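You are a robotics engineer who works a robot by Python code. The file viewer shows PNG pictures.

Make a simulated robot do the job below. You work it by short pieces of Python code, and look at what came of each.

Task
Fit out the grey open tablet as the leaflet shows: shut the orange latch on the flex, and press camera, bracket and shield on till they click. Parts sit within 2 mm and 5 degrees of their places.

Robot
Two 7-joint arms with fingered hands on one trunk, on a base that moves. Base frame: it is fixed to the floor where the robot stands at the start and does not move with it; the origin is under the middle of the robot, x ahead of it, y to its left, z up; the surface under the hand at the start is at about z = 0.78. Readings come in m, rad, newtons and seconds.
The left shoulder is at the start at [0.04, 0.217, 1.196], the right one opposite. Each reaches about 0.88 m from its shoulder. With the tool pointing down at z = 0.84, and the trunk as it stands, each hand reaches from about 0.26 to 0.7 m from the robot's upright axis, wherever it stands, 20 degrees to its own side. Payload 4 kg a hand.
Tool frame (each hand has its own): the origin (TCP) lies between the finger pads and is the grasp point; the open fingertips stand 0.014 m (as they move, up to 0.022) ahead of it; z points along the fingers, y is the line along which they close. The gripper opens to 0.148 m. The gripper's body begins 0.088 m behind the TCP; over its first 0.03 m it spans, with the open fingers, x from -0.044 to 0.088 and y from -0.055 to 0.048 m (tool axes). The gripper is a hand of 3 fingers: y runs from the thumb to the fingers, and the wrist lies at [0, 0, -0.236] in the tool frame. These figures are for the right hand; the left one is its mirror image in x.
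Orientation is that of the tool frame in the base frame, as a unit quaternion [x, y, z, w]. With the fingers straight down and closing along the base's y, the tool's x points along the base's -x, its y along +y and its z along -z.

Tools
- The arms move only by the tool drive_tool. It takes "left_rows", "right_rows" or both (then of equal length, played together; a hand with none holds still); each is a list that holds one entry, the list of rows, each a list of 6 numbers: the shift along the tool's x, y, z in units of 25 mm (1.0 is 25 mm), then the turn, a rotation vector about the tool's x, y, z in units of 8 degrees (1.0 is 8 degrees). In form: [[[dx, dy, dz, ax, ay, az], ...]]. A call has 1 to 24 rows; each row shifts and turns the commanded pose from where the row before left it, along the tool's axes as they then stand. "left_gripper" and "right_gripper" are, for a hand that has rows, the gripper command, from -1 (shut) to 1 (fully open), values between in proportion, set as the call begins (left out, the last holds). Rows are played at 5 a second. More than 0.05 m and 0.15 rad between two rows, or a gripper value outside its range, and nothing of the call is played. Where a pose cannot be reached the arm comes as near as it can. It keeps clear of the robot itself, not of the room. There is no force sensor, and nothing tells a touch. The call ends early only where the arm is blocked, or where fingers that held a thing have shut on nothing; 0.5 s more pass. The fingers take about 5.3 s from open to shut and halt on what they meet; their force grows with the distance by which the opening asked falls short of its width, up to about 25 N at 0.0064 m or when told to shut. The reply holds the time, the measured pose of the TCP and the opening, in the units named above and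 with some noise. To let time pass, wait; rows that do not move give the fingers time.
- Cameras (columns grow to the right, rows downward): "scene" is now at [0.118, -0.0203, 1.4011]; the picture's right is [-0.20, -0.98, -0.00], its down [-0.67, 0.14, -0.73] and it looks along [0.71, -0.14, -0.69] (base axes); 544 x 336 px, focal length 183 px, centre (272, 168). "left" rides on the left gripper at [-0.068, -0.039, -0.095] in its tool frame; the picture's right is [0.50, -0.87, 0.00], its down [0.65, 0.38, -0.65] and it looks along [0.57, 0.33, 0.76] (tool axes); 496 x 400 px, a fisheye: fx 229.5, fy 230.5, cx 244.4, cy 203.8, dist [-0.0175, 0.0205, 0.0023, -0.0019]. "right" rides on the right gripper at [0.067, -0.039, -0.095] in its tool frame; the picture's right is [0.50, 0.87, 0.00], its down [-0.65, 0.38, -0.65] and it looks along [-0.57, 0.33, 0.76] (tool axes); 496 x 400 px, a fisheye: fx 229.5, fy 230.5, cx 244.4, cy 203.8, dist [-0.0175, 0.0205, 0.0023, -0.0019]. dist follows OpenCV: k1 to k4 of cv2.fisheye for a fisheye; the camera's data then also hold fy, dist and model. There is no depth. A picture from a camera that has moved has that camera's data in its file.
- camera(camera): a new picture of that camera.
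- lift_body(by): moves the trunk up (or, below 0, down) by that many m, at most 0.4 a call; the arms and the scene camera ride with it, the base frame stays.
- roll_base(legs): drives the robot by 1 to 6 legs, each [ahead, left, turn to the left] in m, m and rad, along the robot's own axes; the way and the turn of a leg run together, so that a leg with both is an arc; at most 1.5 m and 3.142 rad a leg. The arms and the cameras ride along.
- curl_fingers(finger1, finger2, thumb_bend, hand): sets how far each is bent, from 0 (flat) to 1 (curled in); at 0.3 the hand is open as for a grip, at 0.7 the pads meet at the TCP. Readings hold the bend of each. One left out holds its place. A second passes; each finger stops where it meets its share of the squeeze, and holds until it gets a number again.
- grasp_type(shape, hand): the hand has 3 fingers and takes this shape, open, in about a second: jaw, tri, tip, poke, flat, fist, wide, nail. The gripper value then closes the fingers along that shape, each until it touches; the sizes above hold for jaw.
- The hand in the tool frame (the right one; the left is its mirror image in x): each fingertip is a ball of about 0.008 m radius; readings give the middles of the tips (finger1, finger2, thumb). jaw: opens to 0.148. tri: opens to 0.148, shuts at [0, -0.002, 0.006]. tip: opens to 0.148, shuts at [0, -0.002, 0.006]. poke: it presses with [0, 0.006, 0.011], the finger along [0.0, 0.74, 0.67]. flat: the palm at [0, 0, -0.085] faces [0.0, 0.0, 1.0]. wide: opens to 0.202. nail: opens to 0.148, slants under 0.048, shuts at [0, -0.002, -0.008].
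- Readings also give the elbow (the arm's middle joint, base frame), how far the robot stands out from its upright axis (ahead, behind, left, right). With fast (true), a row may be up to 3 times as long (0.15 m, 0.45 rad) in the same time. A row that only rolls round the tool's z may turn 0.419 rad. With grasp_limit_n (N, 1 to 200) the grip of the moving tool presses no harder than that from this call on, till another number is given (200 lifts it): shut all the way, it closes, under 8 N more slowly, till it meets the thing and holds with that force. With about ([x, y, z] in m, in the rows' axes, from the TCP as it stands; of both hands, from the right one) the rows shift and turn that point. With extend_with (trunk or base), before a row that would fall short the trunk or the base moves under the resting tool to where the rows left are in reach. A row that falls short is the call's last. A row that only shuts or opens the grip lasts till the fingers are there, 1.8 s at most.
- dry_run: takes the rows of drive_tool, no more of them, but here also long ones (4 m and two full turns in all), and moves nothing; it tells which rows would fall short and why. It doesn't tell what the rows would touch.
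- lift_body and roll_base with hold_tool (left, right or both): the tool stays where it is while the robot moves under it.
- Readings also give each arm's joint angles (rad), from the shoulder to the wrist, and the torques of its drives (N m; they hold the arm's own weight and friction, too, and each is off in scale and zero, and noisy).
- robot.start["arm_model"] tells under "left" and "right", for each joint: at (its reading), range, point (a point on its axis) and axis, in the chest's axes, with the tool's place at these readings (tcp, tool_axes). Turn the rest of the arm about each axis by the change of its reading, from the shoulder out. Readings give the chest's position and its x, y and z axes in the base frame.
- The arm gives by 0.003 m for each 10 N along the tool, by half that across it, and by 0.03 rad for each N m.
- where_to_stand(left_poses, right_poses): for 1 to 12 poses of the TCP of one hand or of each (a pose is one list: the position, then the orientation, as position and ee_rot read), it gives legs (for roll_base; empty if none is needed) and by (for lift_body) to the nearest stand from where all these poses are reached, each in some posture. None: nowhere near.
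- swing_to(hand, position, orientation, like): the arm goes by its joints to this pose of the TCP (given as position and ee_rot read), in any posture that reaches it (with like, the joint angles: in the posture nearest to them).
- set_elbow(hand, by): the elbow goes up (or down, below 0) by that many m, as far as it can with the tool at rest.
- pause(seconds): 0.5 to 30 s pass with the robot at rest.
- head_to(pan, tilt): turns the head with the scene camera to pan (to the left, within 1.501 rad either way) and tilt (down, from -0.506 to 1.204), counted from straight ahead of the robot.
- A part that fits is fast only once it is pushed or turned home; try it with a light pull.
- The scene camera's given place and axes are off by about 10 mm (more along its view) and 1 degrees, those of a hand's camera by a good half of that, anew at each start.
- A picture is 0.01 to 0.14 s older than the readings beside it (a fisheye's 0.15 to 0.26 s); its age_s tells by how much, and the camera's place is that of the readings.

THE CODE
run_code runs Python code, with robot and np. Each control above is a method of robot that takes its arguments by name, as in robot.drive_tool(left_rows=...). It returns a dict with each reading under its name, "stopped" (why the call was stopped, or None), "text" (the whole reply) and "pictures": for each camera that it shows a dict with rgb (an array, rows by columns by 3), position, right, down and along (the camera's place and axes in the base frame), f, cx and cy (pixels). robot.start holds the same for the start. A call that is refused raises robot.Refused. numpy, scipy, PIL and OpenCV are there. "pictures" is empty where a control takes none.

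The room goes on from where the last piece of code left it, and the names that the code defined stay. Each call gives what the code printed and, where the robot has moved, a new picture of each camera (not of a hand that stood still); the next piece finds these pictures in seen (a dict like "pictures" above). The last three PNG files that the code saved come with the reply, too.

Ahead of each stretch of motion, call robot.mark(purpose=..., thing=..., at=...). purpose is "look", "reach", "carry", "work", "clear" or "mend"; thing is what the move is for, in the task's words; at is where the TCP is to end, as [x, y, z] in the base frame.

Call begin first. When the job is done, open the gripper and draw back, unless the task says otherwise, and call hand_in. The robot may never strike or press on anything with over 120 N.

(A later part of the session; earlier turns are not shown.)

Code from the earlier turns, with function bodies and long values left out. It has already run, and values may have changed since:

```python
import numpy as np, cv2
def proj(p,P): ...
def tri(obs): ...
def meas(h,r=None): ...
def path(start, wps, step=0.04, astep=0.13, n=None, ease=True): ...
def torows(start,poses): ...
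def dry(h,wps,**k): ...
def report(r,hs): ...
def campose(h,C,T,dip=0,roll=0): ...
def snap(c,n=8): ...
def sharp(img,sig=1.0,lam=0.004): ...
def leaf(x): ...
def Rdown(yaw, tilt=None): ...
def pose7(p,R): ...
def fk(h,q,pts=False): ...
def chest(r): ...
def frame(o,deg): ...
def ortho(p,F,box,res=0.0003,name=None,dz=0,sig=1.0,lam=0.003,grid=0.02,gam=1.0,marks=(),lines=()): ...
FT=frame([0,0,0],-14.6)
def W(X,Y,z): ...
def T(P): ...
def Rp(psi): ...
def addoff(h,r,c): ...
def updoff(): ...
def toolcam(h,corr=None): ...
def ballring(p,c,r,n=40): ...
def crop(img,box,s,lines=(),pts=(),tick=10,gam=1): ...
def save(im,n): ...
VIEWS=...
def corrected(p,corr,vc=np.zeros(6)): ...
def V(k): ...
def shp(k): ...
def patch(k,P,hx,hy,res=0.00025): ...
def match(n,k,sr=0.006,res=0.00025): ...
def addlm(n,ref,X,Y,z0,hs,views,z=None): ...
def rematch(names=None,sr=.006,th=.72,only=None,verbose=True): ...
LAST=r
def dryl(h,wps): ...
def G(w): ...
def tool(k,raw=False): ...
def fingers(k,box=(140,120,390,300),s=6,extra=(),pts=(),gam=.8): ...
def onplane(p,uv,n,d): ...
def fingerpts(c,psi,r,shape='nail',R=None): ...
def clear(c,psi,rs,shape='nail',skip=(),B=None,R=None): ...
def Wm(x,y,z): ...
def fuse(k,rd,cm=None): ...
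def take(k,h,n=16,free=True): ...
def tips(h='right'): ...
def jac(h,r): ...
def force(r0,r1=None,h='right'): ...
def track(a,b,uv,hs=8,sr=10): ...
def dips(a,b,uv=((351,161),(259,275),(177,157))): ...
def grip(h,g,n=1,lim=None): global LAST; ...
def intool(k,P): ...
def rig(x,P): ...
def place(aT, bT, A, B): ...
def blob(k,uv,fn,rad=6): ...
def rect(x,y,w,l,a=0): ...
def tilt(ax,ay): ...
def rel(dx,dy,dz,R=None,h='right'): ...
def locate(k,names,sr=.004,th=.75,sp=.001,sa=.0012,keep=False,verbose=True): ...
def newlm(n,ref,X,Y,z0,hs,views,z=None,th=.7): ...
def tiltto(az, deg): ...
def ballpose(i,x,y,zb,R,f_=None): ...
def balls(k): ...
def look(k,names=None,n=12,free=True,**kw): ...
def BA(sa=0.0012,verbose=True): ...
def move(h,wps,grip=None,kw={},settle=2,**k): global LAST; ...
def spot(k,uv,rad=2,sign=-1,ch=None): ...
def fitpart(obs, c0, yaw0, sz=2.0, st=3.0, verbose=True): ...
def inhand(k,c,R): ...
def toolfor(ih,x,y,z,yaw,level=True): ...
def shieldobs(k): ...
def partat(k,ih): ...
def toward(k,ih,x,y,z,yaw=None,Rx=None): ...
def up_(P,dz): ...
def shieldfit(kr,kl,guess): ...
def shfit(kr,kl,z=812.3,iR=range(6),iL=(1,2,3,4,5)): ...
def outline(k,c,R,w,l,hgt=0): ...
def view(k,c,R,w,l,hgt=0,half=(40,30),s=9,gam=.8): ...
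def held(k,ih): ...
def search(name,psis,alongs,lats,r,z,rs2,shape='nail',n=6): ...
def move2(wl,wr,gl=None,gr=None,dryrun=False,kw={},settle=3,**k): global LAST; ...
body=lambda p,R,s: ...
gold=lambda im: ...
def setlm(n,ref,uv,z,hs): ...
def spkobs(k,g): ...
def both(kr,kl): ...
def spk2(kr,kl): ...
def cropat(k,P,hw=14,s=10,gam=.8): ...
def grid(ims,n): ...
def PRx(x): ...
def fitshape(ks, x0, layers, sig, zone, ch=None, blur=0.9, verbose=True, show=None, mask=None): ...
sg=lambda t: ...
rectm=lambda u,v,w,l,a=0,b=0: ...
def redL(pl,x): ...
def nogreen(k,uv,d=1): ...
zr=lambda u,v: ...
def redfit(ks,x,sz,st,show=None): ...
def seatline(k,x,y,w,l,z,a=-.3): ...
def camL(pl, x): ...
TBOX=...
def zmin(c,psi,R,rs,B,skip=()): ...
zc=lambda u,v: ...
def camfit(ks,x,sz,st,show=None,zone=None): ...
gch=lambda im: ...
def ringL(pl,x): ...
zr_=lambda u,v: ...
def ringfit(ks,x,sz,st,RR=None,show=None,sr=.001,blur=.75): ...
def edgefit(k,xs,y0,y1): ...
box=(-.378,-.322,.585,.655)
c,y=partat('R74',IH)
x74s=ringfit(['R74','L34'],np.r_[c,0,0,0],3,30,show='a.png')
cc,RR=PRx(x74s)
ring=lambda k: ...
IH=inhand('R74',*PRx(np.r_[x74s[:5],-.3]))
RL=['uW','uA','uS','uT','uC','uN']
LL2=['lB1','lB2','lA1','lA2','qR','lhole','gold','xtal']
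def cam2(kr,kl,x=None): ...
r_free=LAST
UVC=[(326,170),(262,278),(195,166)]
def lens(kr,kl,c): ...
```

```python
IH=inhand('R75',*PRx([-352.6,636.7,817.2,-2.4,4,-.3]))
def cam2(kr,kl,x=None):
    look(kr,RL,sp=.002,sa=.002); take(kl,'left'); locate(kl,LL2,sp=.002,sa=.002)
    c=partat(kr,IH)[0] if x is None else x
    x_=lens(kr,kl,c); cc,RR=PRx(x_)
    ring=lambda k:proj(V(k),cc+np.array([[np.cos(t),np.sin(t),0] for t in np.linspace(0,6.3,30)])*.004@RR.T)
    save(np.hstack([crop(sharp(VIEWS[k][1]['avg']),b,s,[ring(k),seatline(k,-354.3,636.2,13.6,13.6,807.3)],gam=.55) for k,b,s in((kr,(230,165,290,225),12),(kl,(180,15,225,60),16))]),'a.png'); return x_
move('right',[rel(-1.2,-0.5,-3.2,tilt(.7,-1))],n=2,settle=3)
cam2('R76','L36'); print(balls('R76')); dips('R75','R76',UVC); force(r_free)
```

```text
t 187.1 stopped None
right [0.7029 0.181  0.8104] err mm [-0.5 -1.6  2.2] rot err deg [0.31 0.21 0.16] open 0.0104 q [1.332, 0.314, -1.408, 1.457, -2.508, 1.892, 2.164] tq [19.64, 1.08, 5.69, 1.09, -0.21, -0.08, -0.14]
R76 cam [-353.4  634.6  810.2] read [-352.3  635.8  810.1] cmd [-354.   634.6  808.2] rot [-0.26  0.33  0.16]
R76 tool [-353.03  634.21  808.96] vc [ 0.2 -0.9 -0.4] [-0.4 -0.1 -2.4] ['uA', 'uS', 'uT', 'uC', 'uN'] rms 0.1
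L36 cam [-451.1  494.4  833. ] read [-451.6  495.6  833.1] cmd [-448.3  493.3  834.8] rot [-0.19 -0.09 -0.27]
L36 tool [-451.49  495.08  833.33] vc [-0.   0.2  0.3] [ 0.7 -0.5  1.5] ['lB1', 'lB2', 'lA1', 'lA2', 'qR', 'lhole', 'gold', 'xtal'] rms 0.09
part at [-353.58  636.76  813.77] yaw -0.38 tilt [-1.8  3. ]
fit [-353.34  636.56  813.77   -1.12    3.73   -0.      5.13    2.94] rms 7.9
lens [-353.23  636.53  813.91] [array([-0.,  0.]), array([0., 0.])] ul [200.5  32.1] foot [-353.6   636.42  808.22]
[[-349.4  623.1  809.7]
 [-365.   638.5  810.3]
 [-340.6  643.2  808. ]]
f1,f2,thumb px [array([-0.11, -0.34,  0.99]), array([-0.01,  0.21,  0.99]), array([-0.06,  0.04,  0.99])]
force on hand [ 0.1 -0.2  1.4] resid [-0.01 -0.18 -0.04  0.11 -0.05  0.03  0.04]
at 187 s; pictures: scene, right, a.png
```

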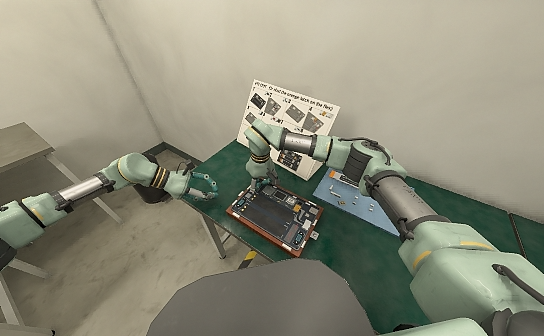

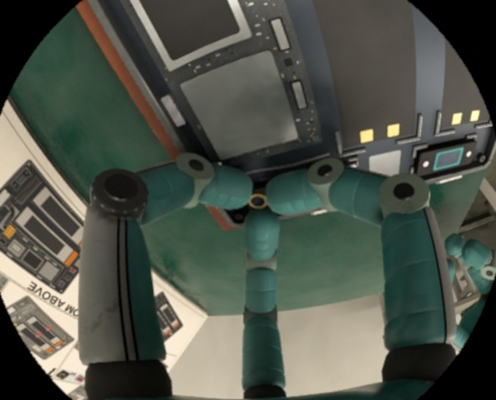

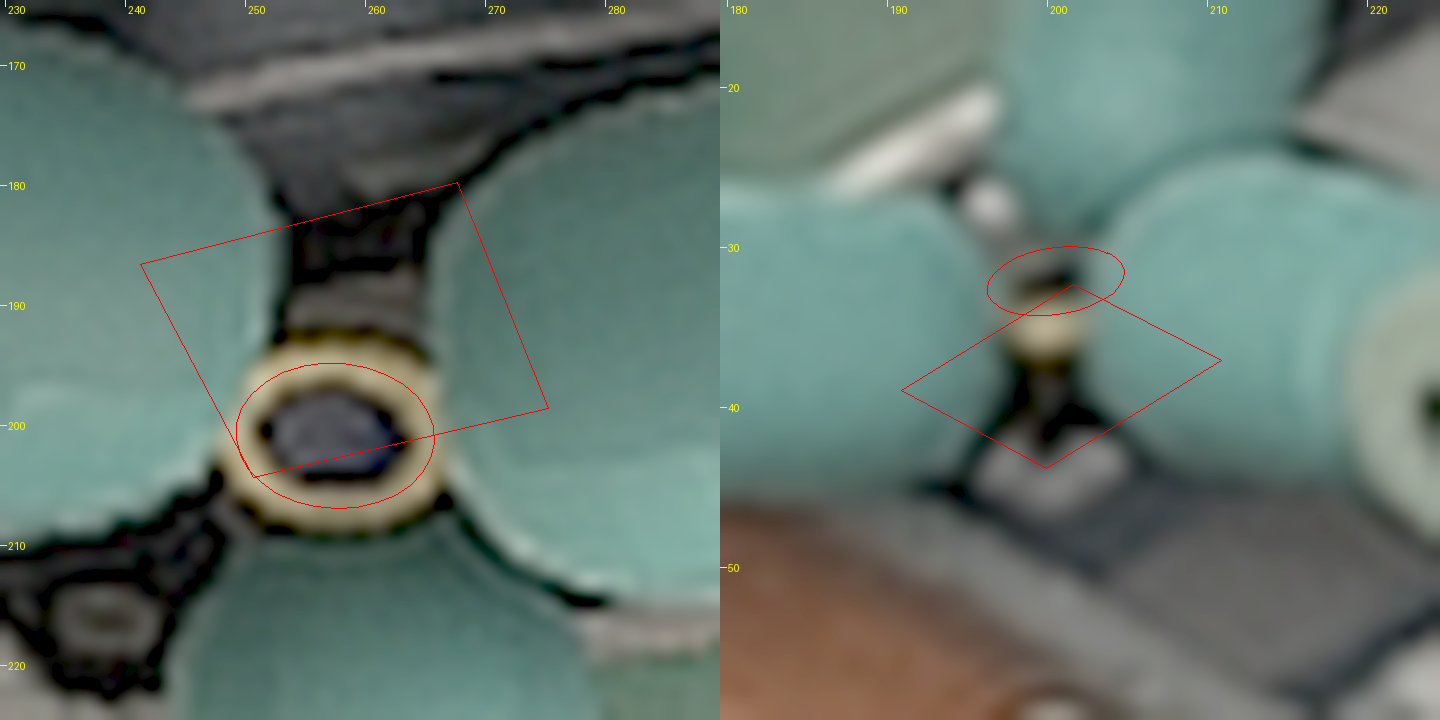

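```python
move('right',[rel(-0.6,-0.2,-1.2)],n=2,settle=2)
cam2('R77','L37'); print(balls('R77')); dips('R75','R77',UVC); force(r_free)
```

```text
t 188.0 stopped None
right [0.7023 0.184  0.8115] err mm [-1.   0.8  4.5] rot err deg [0.34 0.1  0.04] open 0.0104 q [1.332, 0.312, -1.408, 1.456, -2.508, 1.89, 2.166] tq [18.99, 0.07, 5.47, 0.92, 0.0, -0.17, -0.21]
R77 cam [-353.   634.   808.5] read [-355.1  634.4  811.2] cmd [-354.6  634.4  807. ] rot [-0.25  0.42  0.08]
R77 tool [-353.59  634.1   808.78] vc [ 0.5 -0.4  0.2] [-0.4 -0.2 -2.2] ['uA', 'uS', 'uT', 'uC', 'uN'] rms 0.09
L37 cam [-451.   494.5  833.1] read [-451.5  495.7  833.1] cmd [-448.3  493.3  834.8] rot [-0.19 -0.09 -0.28]
L37 tool [-451.28  495.36  833.39] vc [0.  0.3 0.3] [ 0.9 -0.4  1.1] ['lB1', 'lB2', 'lA1', 'lA2', 'qR', 'lhole', 'gold', 'xtal'] rms 0.09
part at [-354.13  636.64  813.59] yaw -0.44 tilt [-1.8  3.1]
fit [-353.55  636.6   813.59   -3.22    6.59    0.      5.13    2.94] rms 8.0
lens [-353.37  636.55  813.79] [array([-0.,  0.]), array([0., 0.])] ul [200.3  32.4] foot [-354.02  636.23  808.14]
[[-350.   622.9  809.6]
 [-365.5  638.4  810.2]
 [-341.1  643.1  807.8]]
f1,f2,thumb px [array([-0.34, -0.54,  0.98]), array([0.01, 0.15, 0.99]), array([-0.37, -0.16,  0.98])]
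force on hand [1.1 0.8 2.9] resid [ 0.12 -0.45 -0.02 -0.24 -0.01  0.05 -0.03]
at 188 s; pictures: scene, a.png
```

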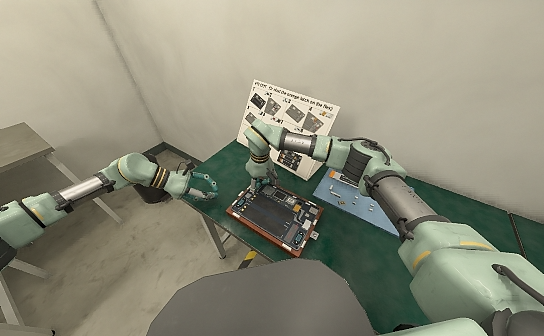

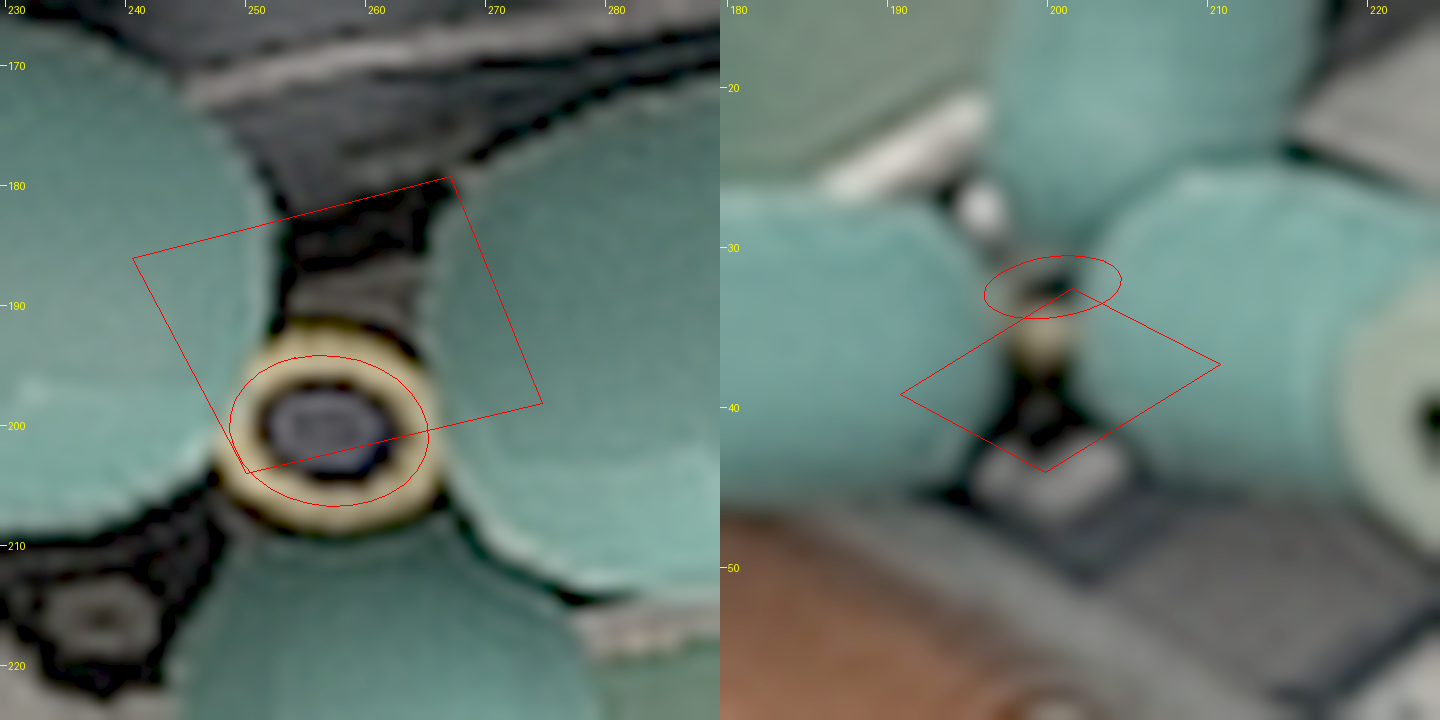

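```python
move('right',[rel(0,0,1.2)],grip=G(0.019),n=2,settle=2); tips()
x78=cam2('R78','L38',[-354.3,636.2,812]); print(balls('R78')); force(r_free)
save(np.hstack([ortho(V('R78'),FT,(-.372,-.337,.619,.654),.00006,None,dz=z/1e3-FT[0][2],grid=.005,gam=.5,lines=[rect(-354.3,636.2,12.6,12.6,-.3)]) for z in(x78[2]-1.4,807.3)]),'b.png')
```

```text
t 189.7 stopped None
right [0.7015 0.1844 0.8097] err mm [-1.8  1.2  1.5] rot err deg [0.47 0.01 0.16] open 0.0187 q [1.332, 0.311, -1.408, 1.456, -2.508, 1.89, 2.166] tq [20.28, 1.46, 5.6, 1.23, -0.2, -0.08, -0.14]
tips r [14.3 17.2 19. ] z [-9.5 -9.7 -8.4] bend [0.72, 0.7, 0.58] open 0.0187
R78 cam [-354.5  633.2  809.3] read [-355.3  633.6  809.4] cmd [-354.6  634.4  808.2] rot [-0.28  0.25  0.17]
R78 tool [-354.12  633.26  808.01] vc [ 0.5 -0.7 -0.9] [-0.1  0.2 -2.8] ['uA', 'uS', 'uT', 'uC', 'uN'] rms 0.09
L38 cam [-451.1  494.3  833.1] read [-451.7  495.7  833.1] cmd [-448.3  493.3  834.8] rot [-0.19 -0.09 -0.26]
L38 tool [-451.27  495.32  833.31] vc [0.2 0.4 0.2] [ 0.5 -0.4  1. ] ['lB1', 'lB2', 'lA1', 'lA2', 'qR', 'lhole', 'gold', 'xtal'] rms 0.08
fit [-354.6   636.39  812.      0.02   -0.71    0.      5.13    2.94] rms 7.0
lens [-354.37  636.27  812.17] [array([ 0.1, -0.1]), array([-0.1, -0. ])] ul [200.   34.3] foot [-354.3   636.27  806.47]
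[[-351.   618.6  808.3]
 [-369.3  638.6  811.5]
 [-338.9  645.1  807.8]]
force on hand [-0.3 -0.3  0.7] resid [ 0.31  0.03 -0.26  0.25 -0.02 -0.02  0.04]
at 190 s; pictures: scene, right, a.png, b.png
```

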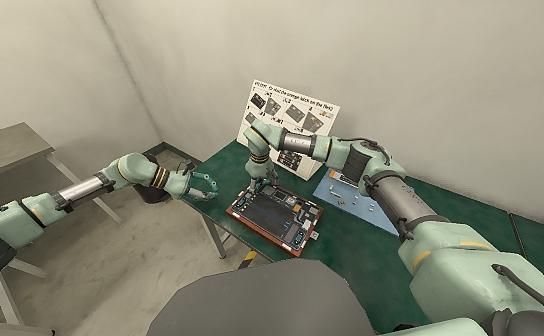

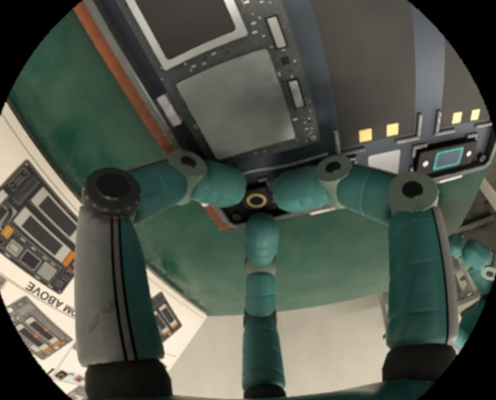

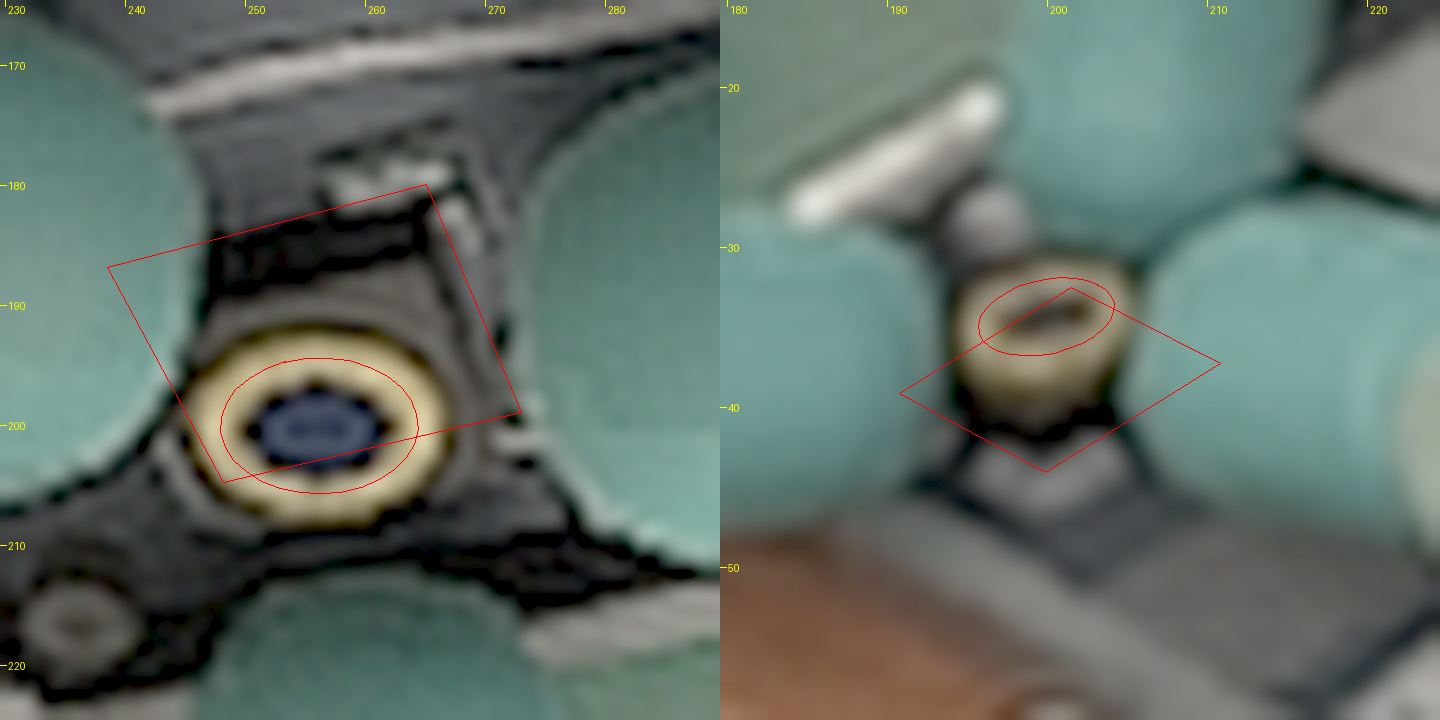

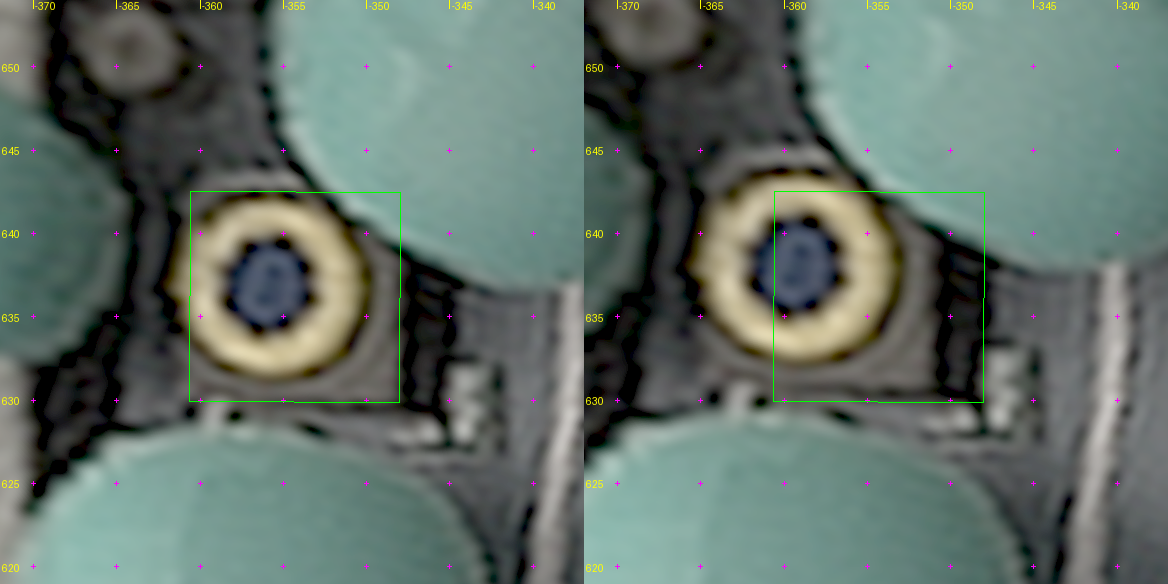

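```python
for k in ['R%d'%i for i in range(30,44)]:
    if k in VIEWS:
        rd=VIEWS[k][1]['read']; f_=np.array(rd['right_fingertips'])*1e3
        print(k,rd['time_s'],np.round(T(tool(k)[0])*1e3,1),'cmd z',round(T(VIEWS[k][1]['cmd'][0])[2]*1e3,1),'r',np.round(np.hypot(f_[:,0],f_[:,1]),1),'z',f_[:,2],rd['right_opening'],rd['right_joint torques'][:4])
for tl in(0,2,4): print(tl,zmin([-354.3,636.3,805.3],39,tiltto(-20,tl)@Rp(39),[9.5],TBOX))
```

```text
R30 69.1 [-186.7  610.1  809.3] cmd z 808.4 r [13.6 13.5 14.4] z [-8.9 -9.7 -8.3] 0.0145 [16.67, 2.55, 5.99, 0.69]
R31 70.4 [-186.8  610.   808.5] cmd z 803.4 r [13.6 13.5 15.3] z [ -8.9  -9.7 -10.8] 0.016 [13.2, 2.48, 3.42, -0.47]
R32 71.9 [-187.4  610.5  810.7] cmd z 811.4 r [13.6 13.5 14.6] z [-8.9 -9.7 -9.3] 0.0145 [17.38, 3.23, 5.98, 1.42]
R33 75.5 [-186.7  614.2  816.1] cmd z 817.8 r [20.2 21.4 20.7] z [-8.2 -8.4 -8.5] 0.0248 [17.24, 3.05, 5.98, 1.3]
R34 79.3 [-187.3  612.7  810.5] cmd z 804.3 r [6.2 7.1 7.2] z [-8.  -8.2 -8.7] 0.0 [11.25, 3.56, 2.31, 0.22]
R35 82.6 [-185.6  612.8  818.4] cmd z 818.3 r [23.5 23.  22.9] z [-8.8 -8.2 -7.6] 0.0297 [16.51, 2.97, 6.03, 0.99]
R36 86.9 [119.1 785.8 792. ] cmd z 794.0 r [24.6 23.7 25.1] z [-8.  -7.5 -8.2] 0.032 [7.63, 9.68, 6.04, 0.51]
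R37 88.7 [118.7 784.3 784.3] cmd z 785.2 r [24.6 23.7 25.1] z [-8.  -7.5 -8.2] 0.032 [8.24, 8.99, 6.18, 0.53]
R38 92.6 [116.4 784.4 806. ] cmd z 806.5 r [14.9 14.4 15.3] z [-8.  -9.  -8.9] 0.0149 [8.41, 9.17, 6.32, 0.55]
R39 97.1 [-134.9  566.9  818.2] cmd z 818.4 r [13.1 14.4 15.3] z [-8.2 -9.  -8.9] 0.0149 [14.63, 3.6, 5.31, 1.19]
R40 98.4 [-134.5  569.6  812.2] cmd z 812.6 r [15.3 14.4 15.3] z [-7.7 -9.  -8.9] 0.0149 [14.84, 2.72, 5.51, 1.05]
R41 99.3 [-134.8  569.3  810.7] cmd z 810.7 r [15.3 14.4 16.1] z [-7.7 -9.  -8.4] 0.0149 [14.35, 2.86, 5.27, 0.43]
R42 102.3 [-133.7  577.3  817.8] cmd z 818.7 r [19.8 20.  19.9] z [-8.2 -7.9 -8.4] 0.0231 [14.85, 3.53, 5.4, 1.1]
R43 108.6 [-132.4  575.4  818.7] cmd z 819.7 r [24.1 23.7 23.9] z [-7.1 -8.1 -7.1] 0.0313 [14.63, 3.13, 5.34, 0.97]
0 (4.1, 'wallL')
2 (3.5, 'wallL')
4 (2.9, 'wallL')
at 190 s; pictures: none, as the robot has not moved
```

```python
Rq=tiltto(-20,1.5)@Rp(39)
robot.mark(purpose='work',thing='camera',at=[float(x) for x in Wm(-354.3,636.3,810.5)])
move('right',[rel(0,0.5,5),(Wm(-354.4,637.0,817.5),Rq)],n=3,settle=0)
grip('right',G(0.002),1,10); r_free=LAST
look('R79',RL,sp=.002,sa=.002); print(balls('R79'))
save(fingers('R79',(200,150,330,250),9,gam=.6),'a.png')
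```

```text
t 190.8 stopped None
right [0.7062 0.1826 0.8189] err mm [0.4 0.2 1.4] rot err deg [ 0.38 -0.09  0.09] open 0.0186 q [1.368, 0.283, -1.414, 1.347, -2.429, 1.936, 2.068] tq [21.7, 0.42, 5.89, 0.81, 0.03, 0.11, -0.21]
t 192.1 stopped None
right [0.7061 0.1825 0.8188] err mm [0.3 0.1 1.3] rot err deg [ 0.38 -0.09 -0.02] open 0.0 q [1.367, 0.283, -1.415, 1.347, -2.431, 1.936, 2.068] tq [21.31, 1.39, 6.02, 1.04, -0.04, 0.03, -0.17]
tips r [8.5 7.5 7.2] z [-8.1 -6.8 -6.9] bend [0.74, 0.74, 0.64] open 0.0
R79 cam [-354.8  637.8  818.1] read [-354.6  638.5  818.5] cmd [-354.4  637.   817.5] rot [-0.16  0.52 -0.01]
R79 tool [-354.    637.    817.22] vc [ 0.5 -0.9 -0.7] [-0.   0.2 -3. ] ['uW', 'uA', 'uS', 'uT', 'uC', 'uN'] rms 0.11
[[-352.4  628.6  817.2]
 [-360.8  639.5  816.3]
 [-348.3  641.6  816. ]]
at 192 s; pictures: scene, right, a.png
```

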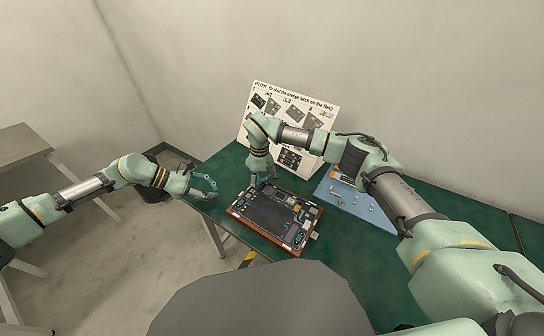

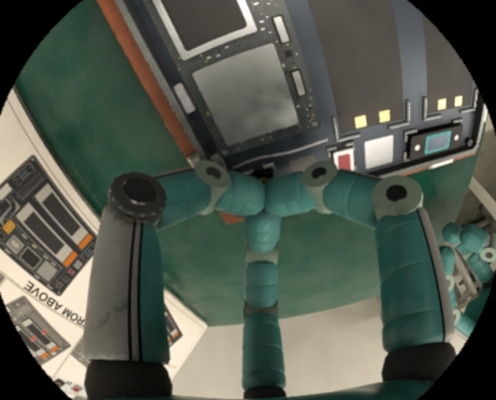

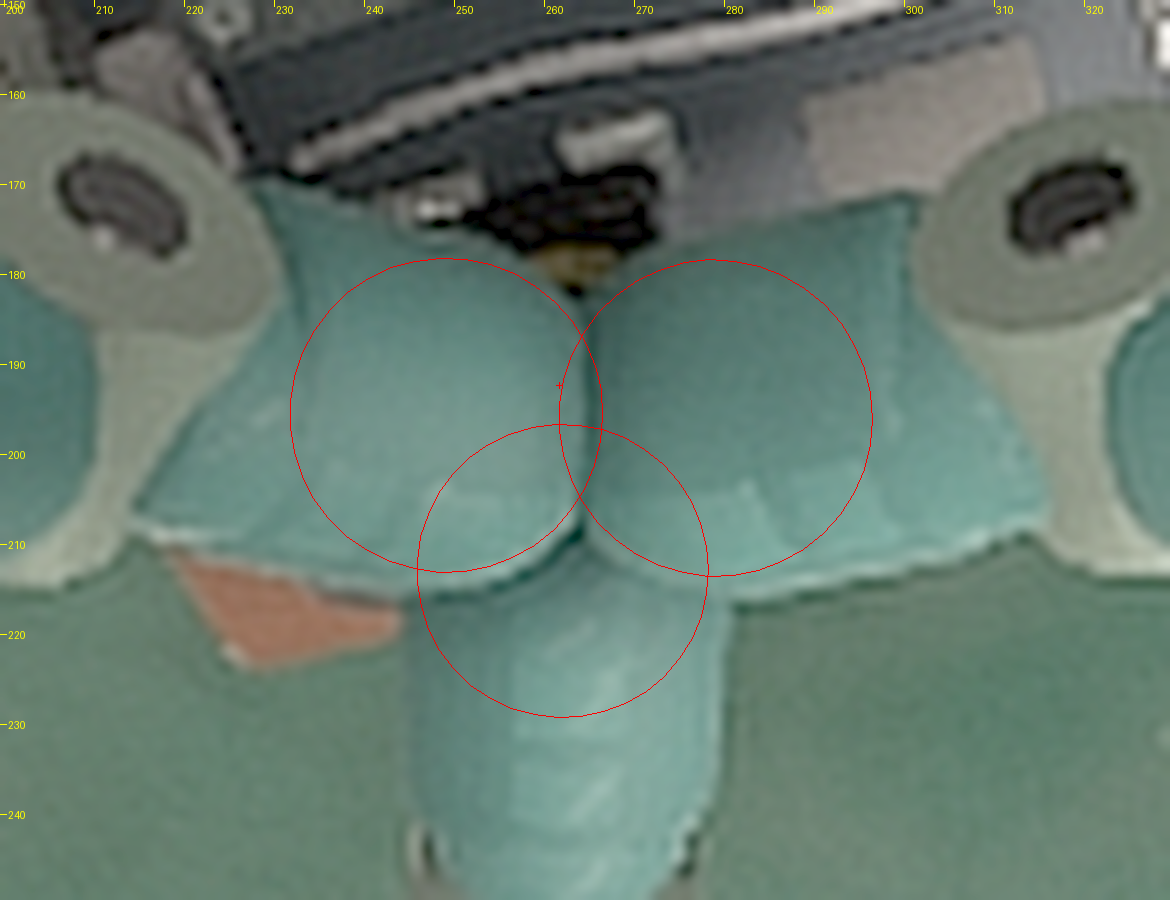

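```python
move('right',[rel(-0.3,-0.5,-5),rel(-0.3,-0.5,-15)],n=5,settle=2); tips()
look('R80',RL,free=False,sp=.002,sa=.003); print(balls('R80')); force(r_free)
take('L39','left'); locate('L39',LL2,sp=.002,sa=.002)
save(fingers('R80',(200,150,330,250),9,gam=.6),'a.png'); save(crop(sharp(VIEWS['L39'][1]['avg']),(160,10,240,70),12,gam=.6),'b.png')
```

```text
t 193.6 stopped None
right [0.7059 0.1845 0.8113] err mm [0.5 1.7 8.8] rot err deg [ 0.06 -0.27 -0.03] open 0.0 q [1.356, 0.271, -1.422, 1.325, -2.438, 1.923, 2.066] tq [14.23, 0.2, 2.55, -0.04, -0.05, -0.32, -0.22]
tips r [6.5 7.4 6.5] z [-8.  -8.1 -9. ] bend [0.75, 0.75, 0.64] open 0.0
R80 cam [-355.4  637.1  811.3] read [-356.5  637.8  811. ] cmd [-354.7  636.5  802.5] rot [ 0.29  0.31 -0.03]
R80 tool [-354.7   637.02  809.92] vc [ 1.  -0.6 -1.2] [-0.7  0.1 -3.4] ['uW', 'uA', 'uS', 'uT', 'uC', 'uN'] rms 0.09
[[-353.2  630.5  809.8]
 [-361.6  639.   810.2]
 [-349.1  640.6  810.8]]
force on hand [ 2.9  0.4 14.4] resid [-0.02 -0.54  0.07 -0.34 -0.03  0.06 -0.05]
L39 cam [-450.9  494.2  833.8] read [-451.2  495.1  833.6] cmd [-448.3  493.3  834.8] rot [-0.04 -0.07 -0.3 ]
L39 tool [-450.75  494.94  833.51] vc [ 0.5  0.4 -0.2] [ 1.2 -0.   1.5] ['lB1', 'lB2', 'lA1', 'lA2', 'qR', 'lhole', 'gold', 'xtal'] rms 0.08
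at 194 s; pictures: scene, right, a.png, b.png
```

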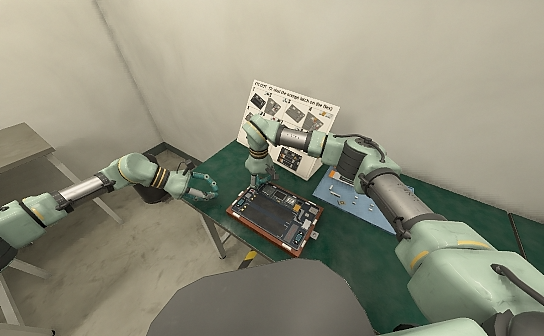

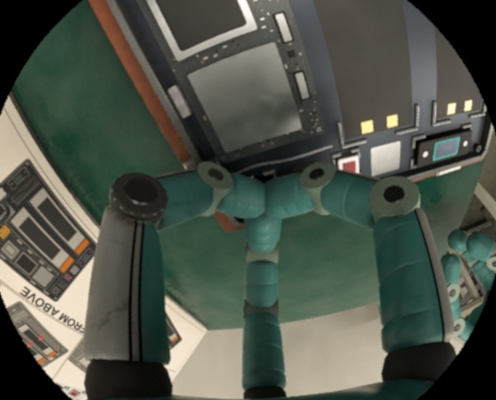

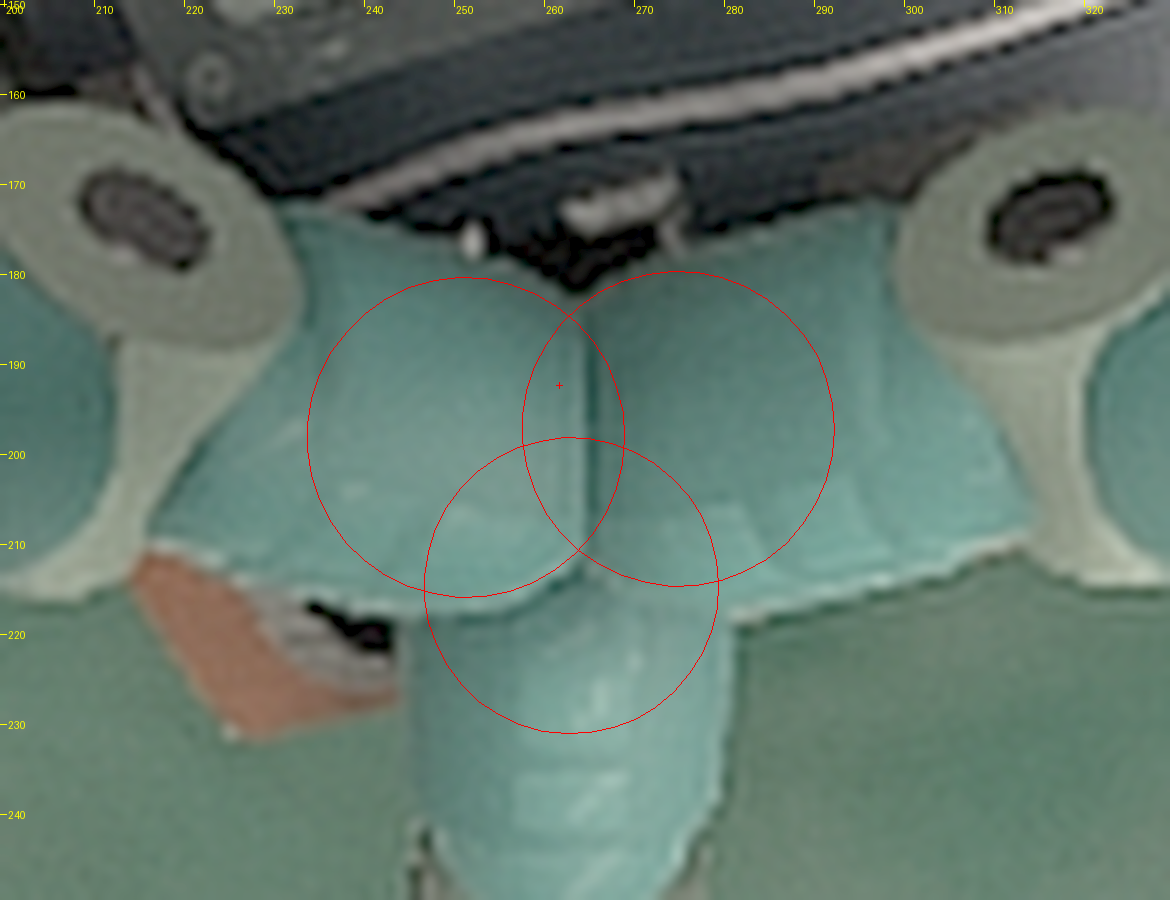

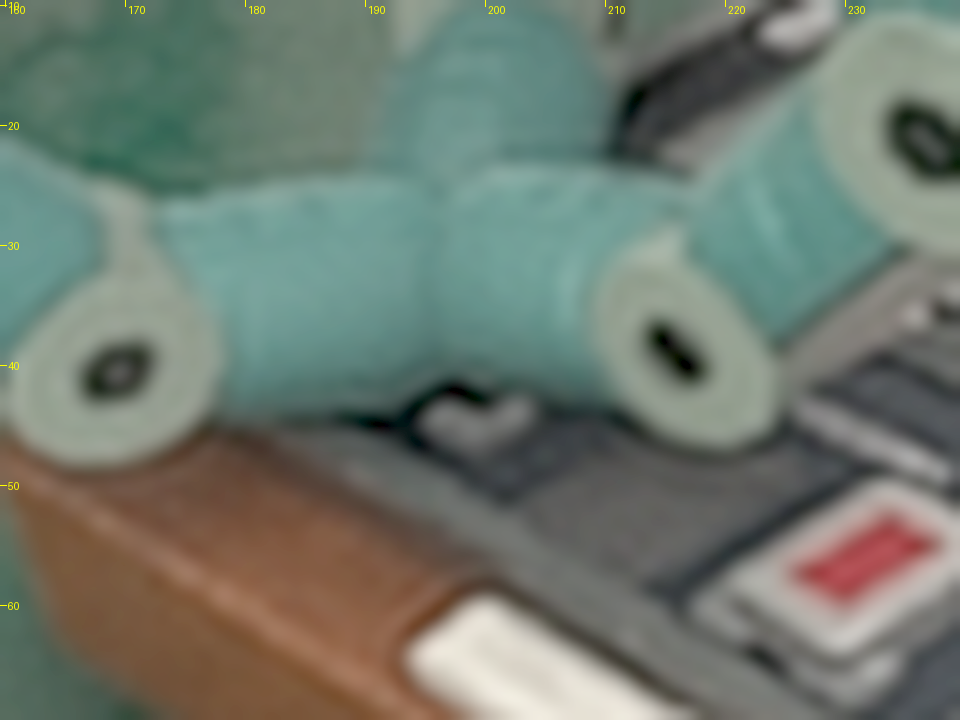

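```python
move('right',[rel(0,0,-3)],n=1,settle=1); force(r_free)
robot.mark(purpose='clear',thing='camera',at=[float(x) for x in Wm(-354.3,636.3,820)])
move('right',[(Wm(-354.5,636.6,820),Rq)],n=3,settle=0)
grip('right',G(0.032),2)
x81=cam2('R81','L40',[-354.3,636.2,811])
save(np.hstack([ortho(V('R81'),FT,(-.372,-.337,.619,.654),.00006,None,dz=z/1e3-FT[0][2],grid=.005,gam=.5,lines=[rect(-354.3,636.2,12.6,12.6,-.3)]) for z in(x81[2]-1.4,807.3)]),'b.png')
```

```text
t 194.1 stopped None
right [0.7059 0.1846 0.811 ] err mm [ 0.5  1.8 11.5] rot err deg [ 0.23 -0.47 -0.03] open 0.0 q [1.356, 0.271, -1.421, 1.325, -2.44, 1.922, 2.066] tq [10.98, 0.44, 1.55, 0.73, 0.14, -0.34, -0.1]
force on hand [ 3.5  1.5 19.2] resid [-0.6   0.28  0.3   0.42 -0.1   0.02  0.07]
t 195.2 stopped None
right [0.7035 0.183  0.8217] err mm [-1.9  0.4  1.7] rot err deg [-0.07 -0.19  0.08] open 0.0 q [1.377, 0.278, -1.424, 1.346, -2.429, 1.946, 2.07] tq [21.81, 0.89, 6.08, 0.63, 0.02, 0.11, -0.2]
t 196.6 stopped None
right [0.7034 0.1829 0.8219] err mm [-2.   0.3  1.9] rot err deg [-0.05 -0.3  -0.03] open 0.0313 q [1.379, 0.278, -1.424, 1.346, -2.428, 1.946, 2.07] tq [21.22, 0.88, 6.01, 0.91, -0.07, 0.04, -0.18]
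tips r [24.8 23.7 23.9] z [-8.2 -8.6 -8.2] bend [0.66, 0.66, 0.54] open 0.0313
R81 cam [-353.   635.9  821.1] read [-354.3  635.8  821.6] cmd [-354.5  636.6  820. ] rot [ 0.11 -0.04 -0.05]
R81 tool [-353.86  635.89  820.19] vc [ 0.  -0.4 -0.6] [ 0.1  0.1 -2.5] ['uW', 'uA', 'uS', 'uT', 'uC', 'uN'] rms 0.09
L40 cam [-451.4  493.4  833.5] read [-452.2  495.4  832.3] cmd [-448.3  493.3  834.8] rot [-0.23 -0.03 -0.19]
L40 tool [-451.28  495.41  833.39] vc [0.5 1.1 0.3] [ 0.1 -0.8 -0.2] ['lB1', 'lB2', 'lA1', 'lA2', 'qR', 'lhole', 'gold', 'xtal'] rms 0.08
fit [-354.17  636.25  811.      0.3    -0.62   -0.      5.13    2.94] rms 7.1
lens [-354.05  636.14  811.02] [array([ 0.1, -0.2]), array([-0.1, -0.1])] ul [200.7  35.2] foot [-353.99  636.17  805.32]
at 197 s; pictures: scene, right, a.png, b.png
```

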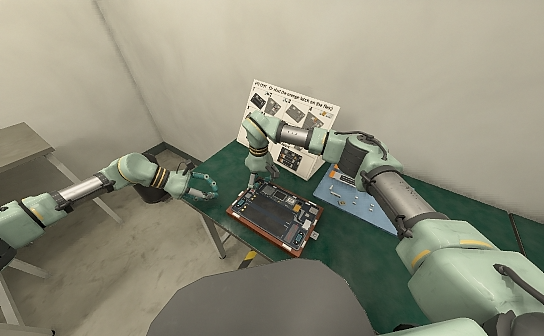

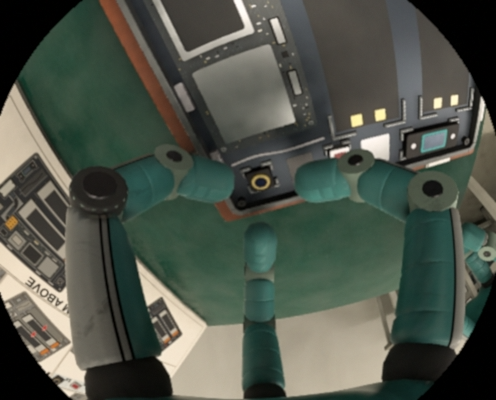

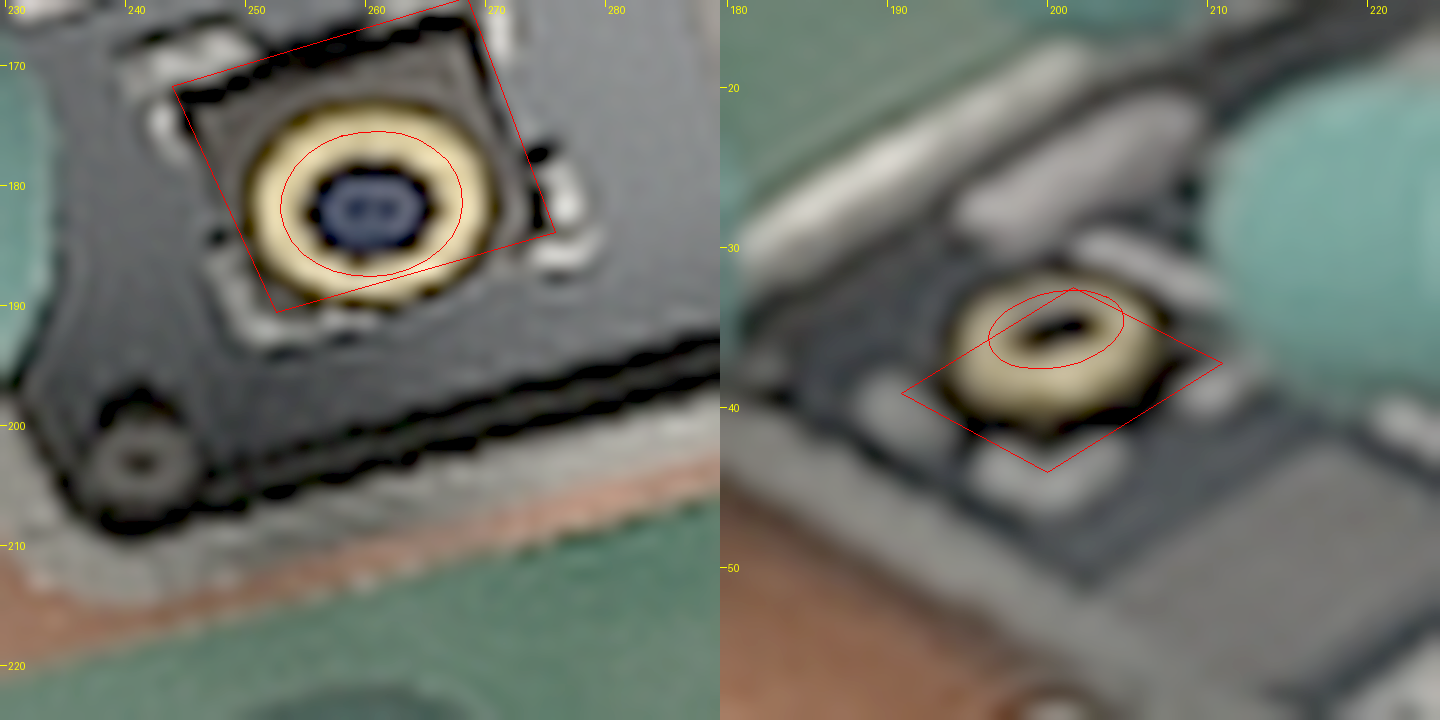

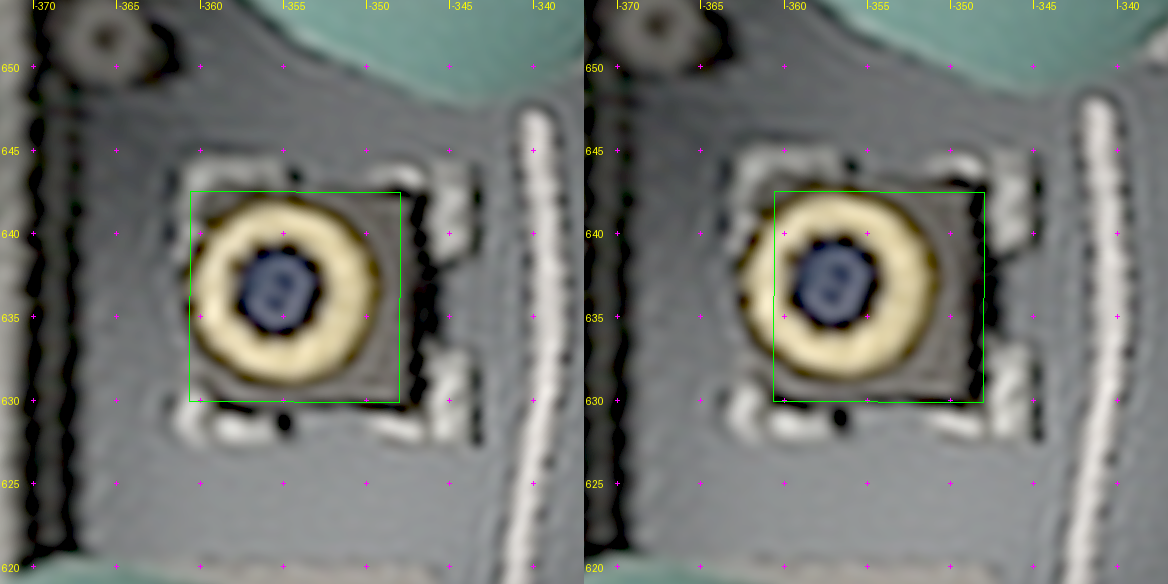

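```python
for k in VIEWS:
    if k[0]=='R' and 'read' in VIEWS[k][1]:
        rd=VIEWS[k][1]['read']
        if rd['right_opening']>.033:
            f_=np.array(rd['right_fingertips'])*1e3; print(k,rd['time_s'],'r',np.round(np.hypot(f_[:,0],f_[:,1]),1),'z',f_[:,2],rd['right_opening'],rd['right_bend'])
bl=[rect(-69.5,854.7,162,41.5,-.5),rect(-69.5,918,162,41.5,-.5)]
save(np.vstack([np.hstack([ortho(V(k),FT,(-.17,.03,.82,.96),.00027,None,dz=0.7955-FT[0][2],grid=.02,lines=bl) for k in kk]) for kk in(('R4','R63'),('R69','R54'))]),'a.png')
bl=[rect(-262,571.4,162,41.5,-.3),rect(-262.4,517.4,162,41.5,-.3)]
save(np.vstack([np.hstack([ortho(V(k),FT,(-.365,-.165,.48,.62),.00027,None,dz=0.8073-FT[0][2],grid=.02,lines=bl,gam=.7) for k in kk]) for kk in(('L24','L33'),('R81','R51'))]),'b.png')
```

```text
R52 131.6 r [30.1 30.3 28.8] z [-7.5 -7.8 -8.4] 0.0419 [0.62, 0.62, 0.51]
R53 132.9 r [30.1 30.3 28.8] z [-7.5 -7.8 -8.4] 0.0419 [0.62, 0.62, 0.51]
at 197 s; pictures: a.png, b.png
```

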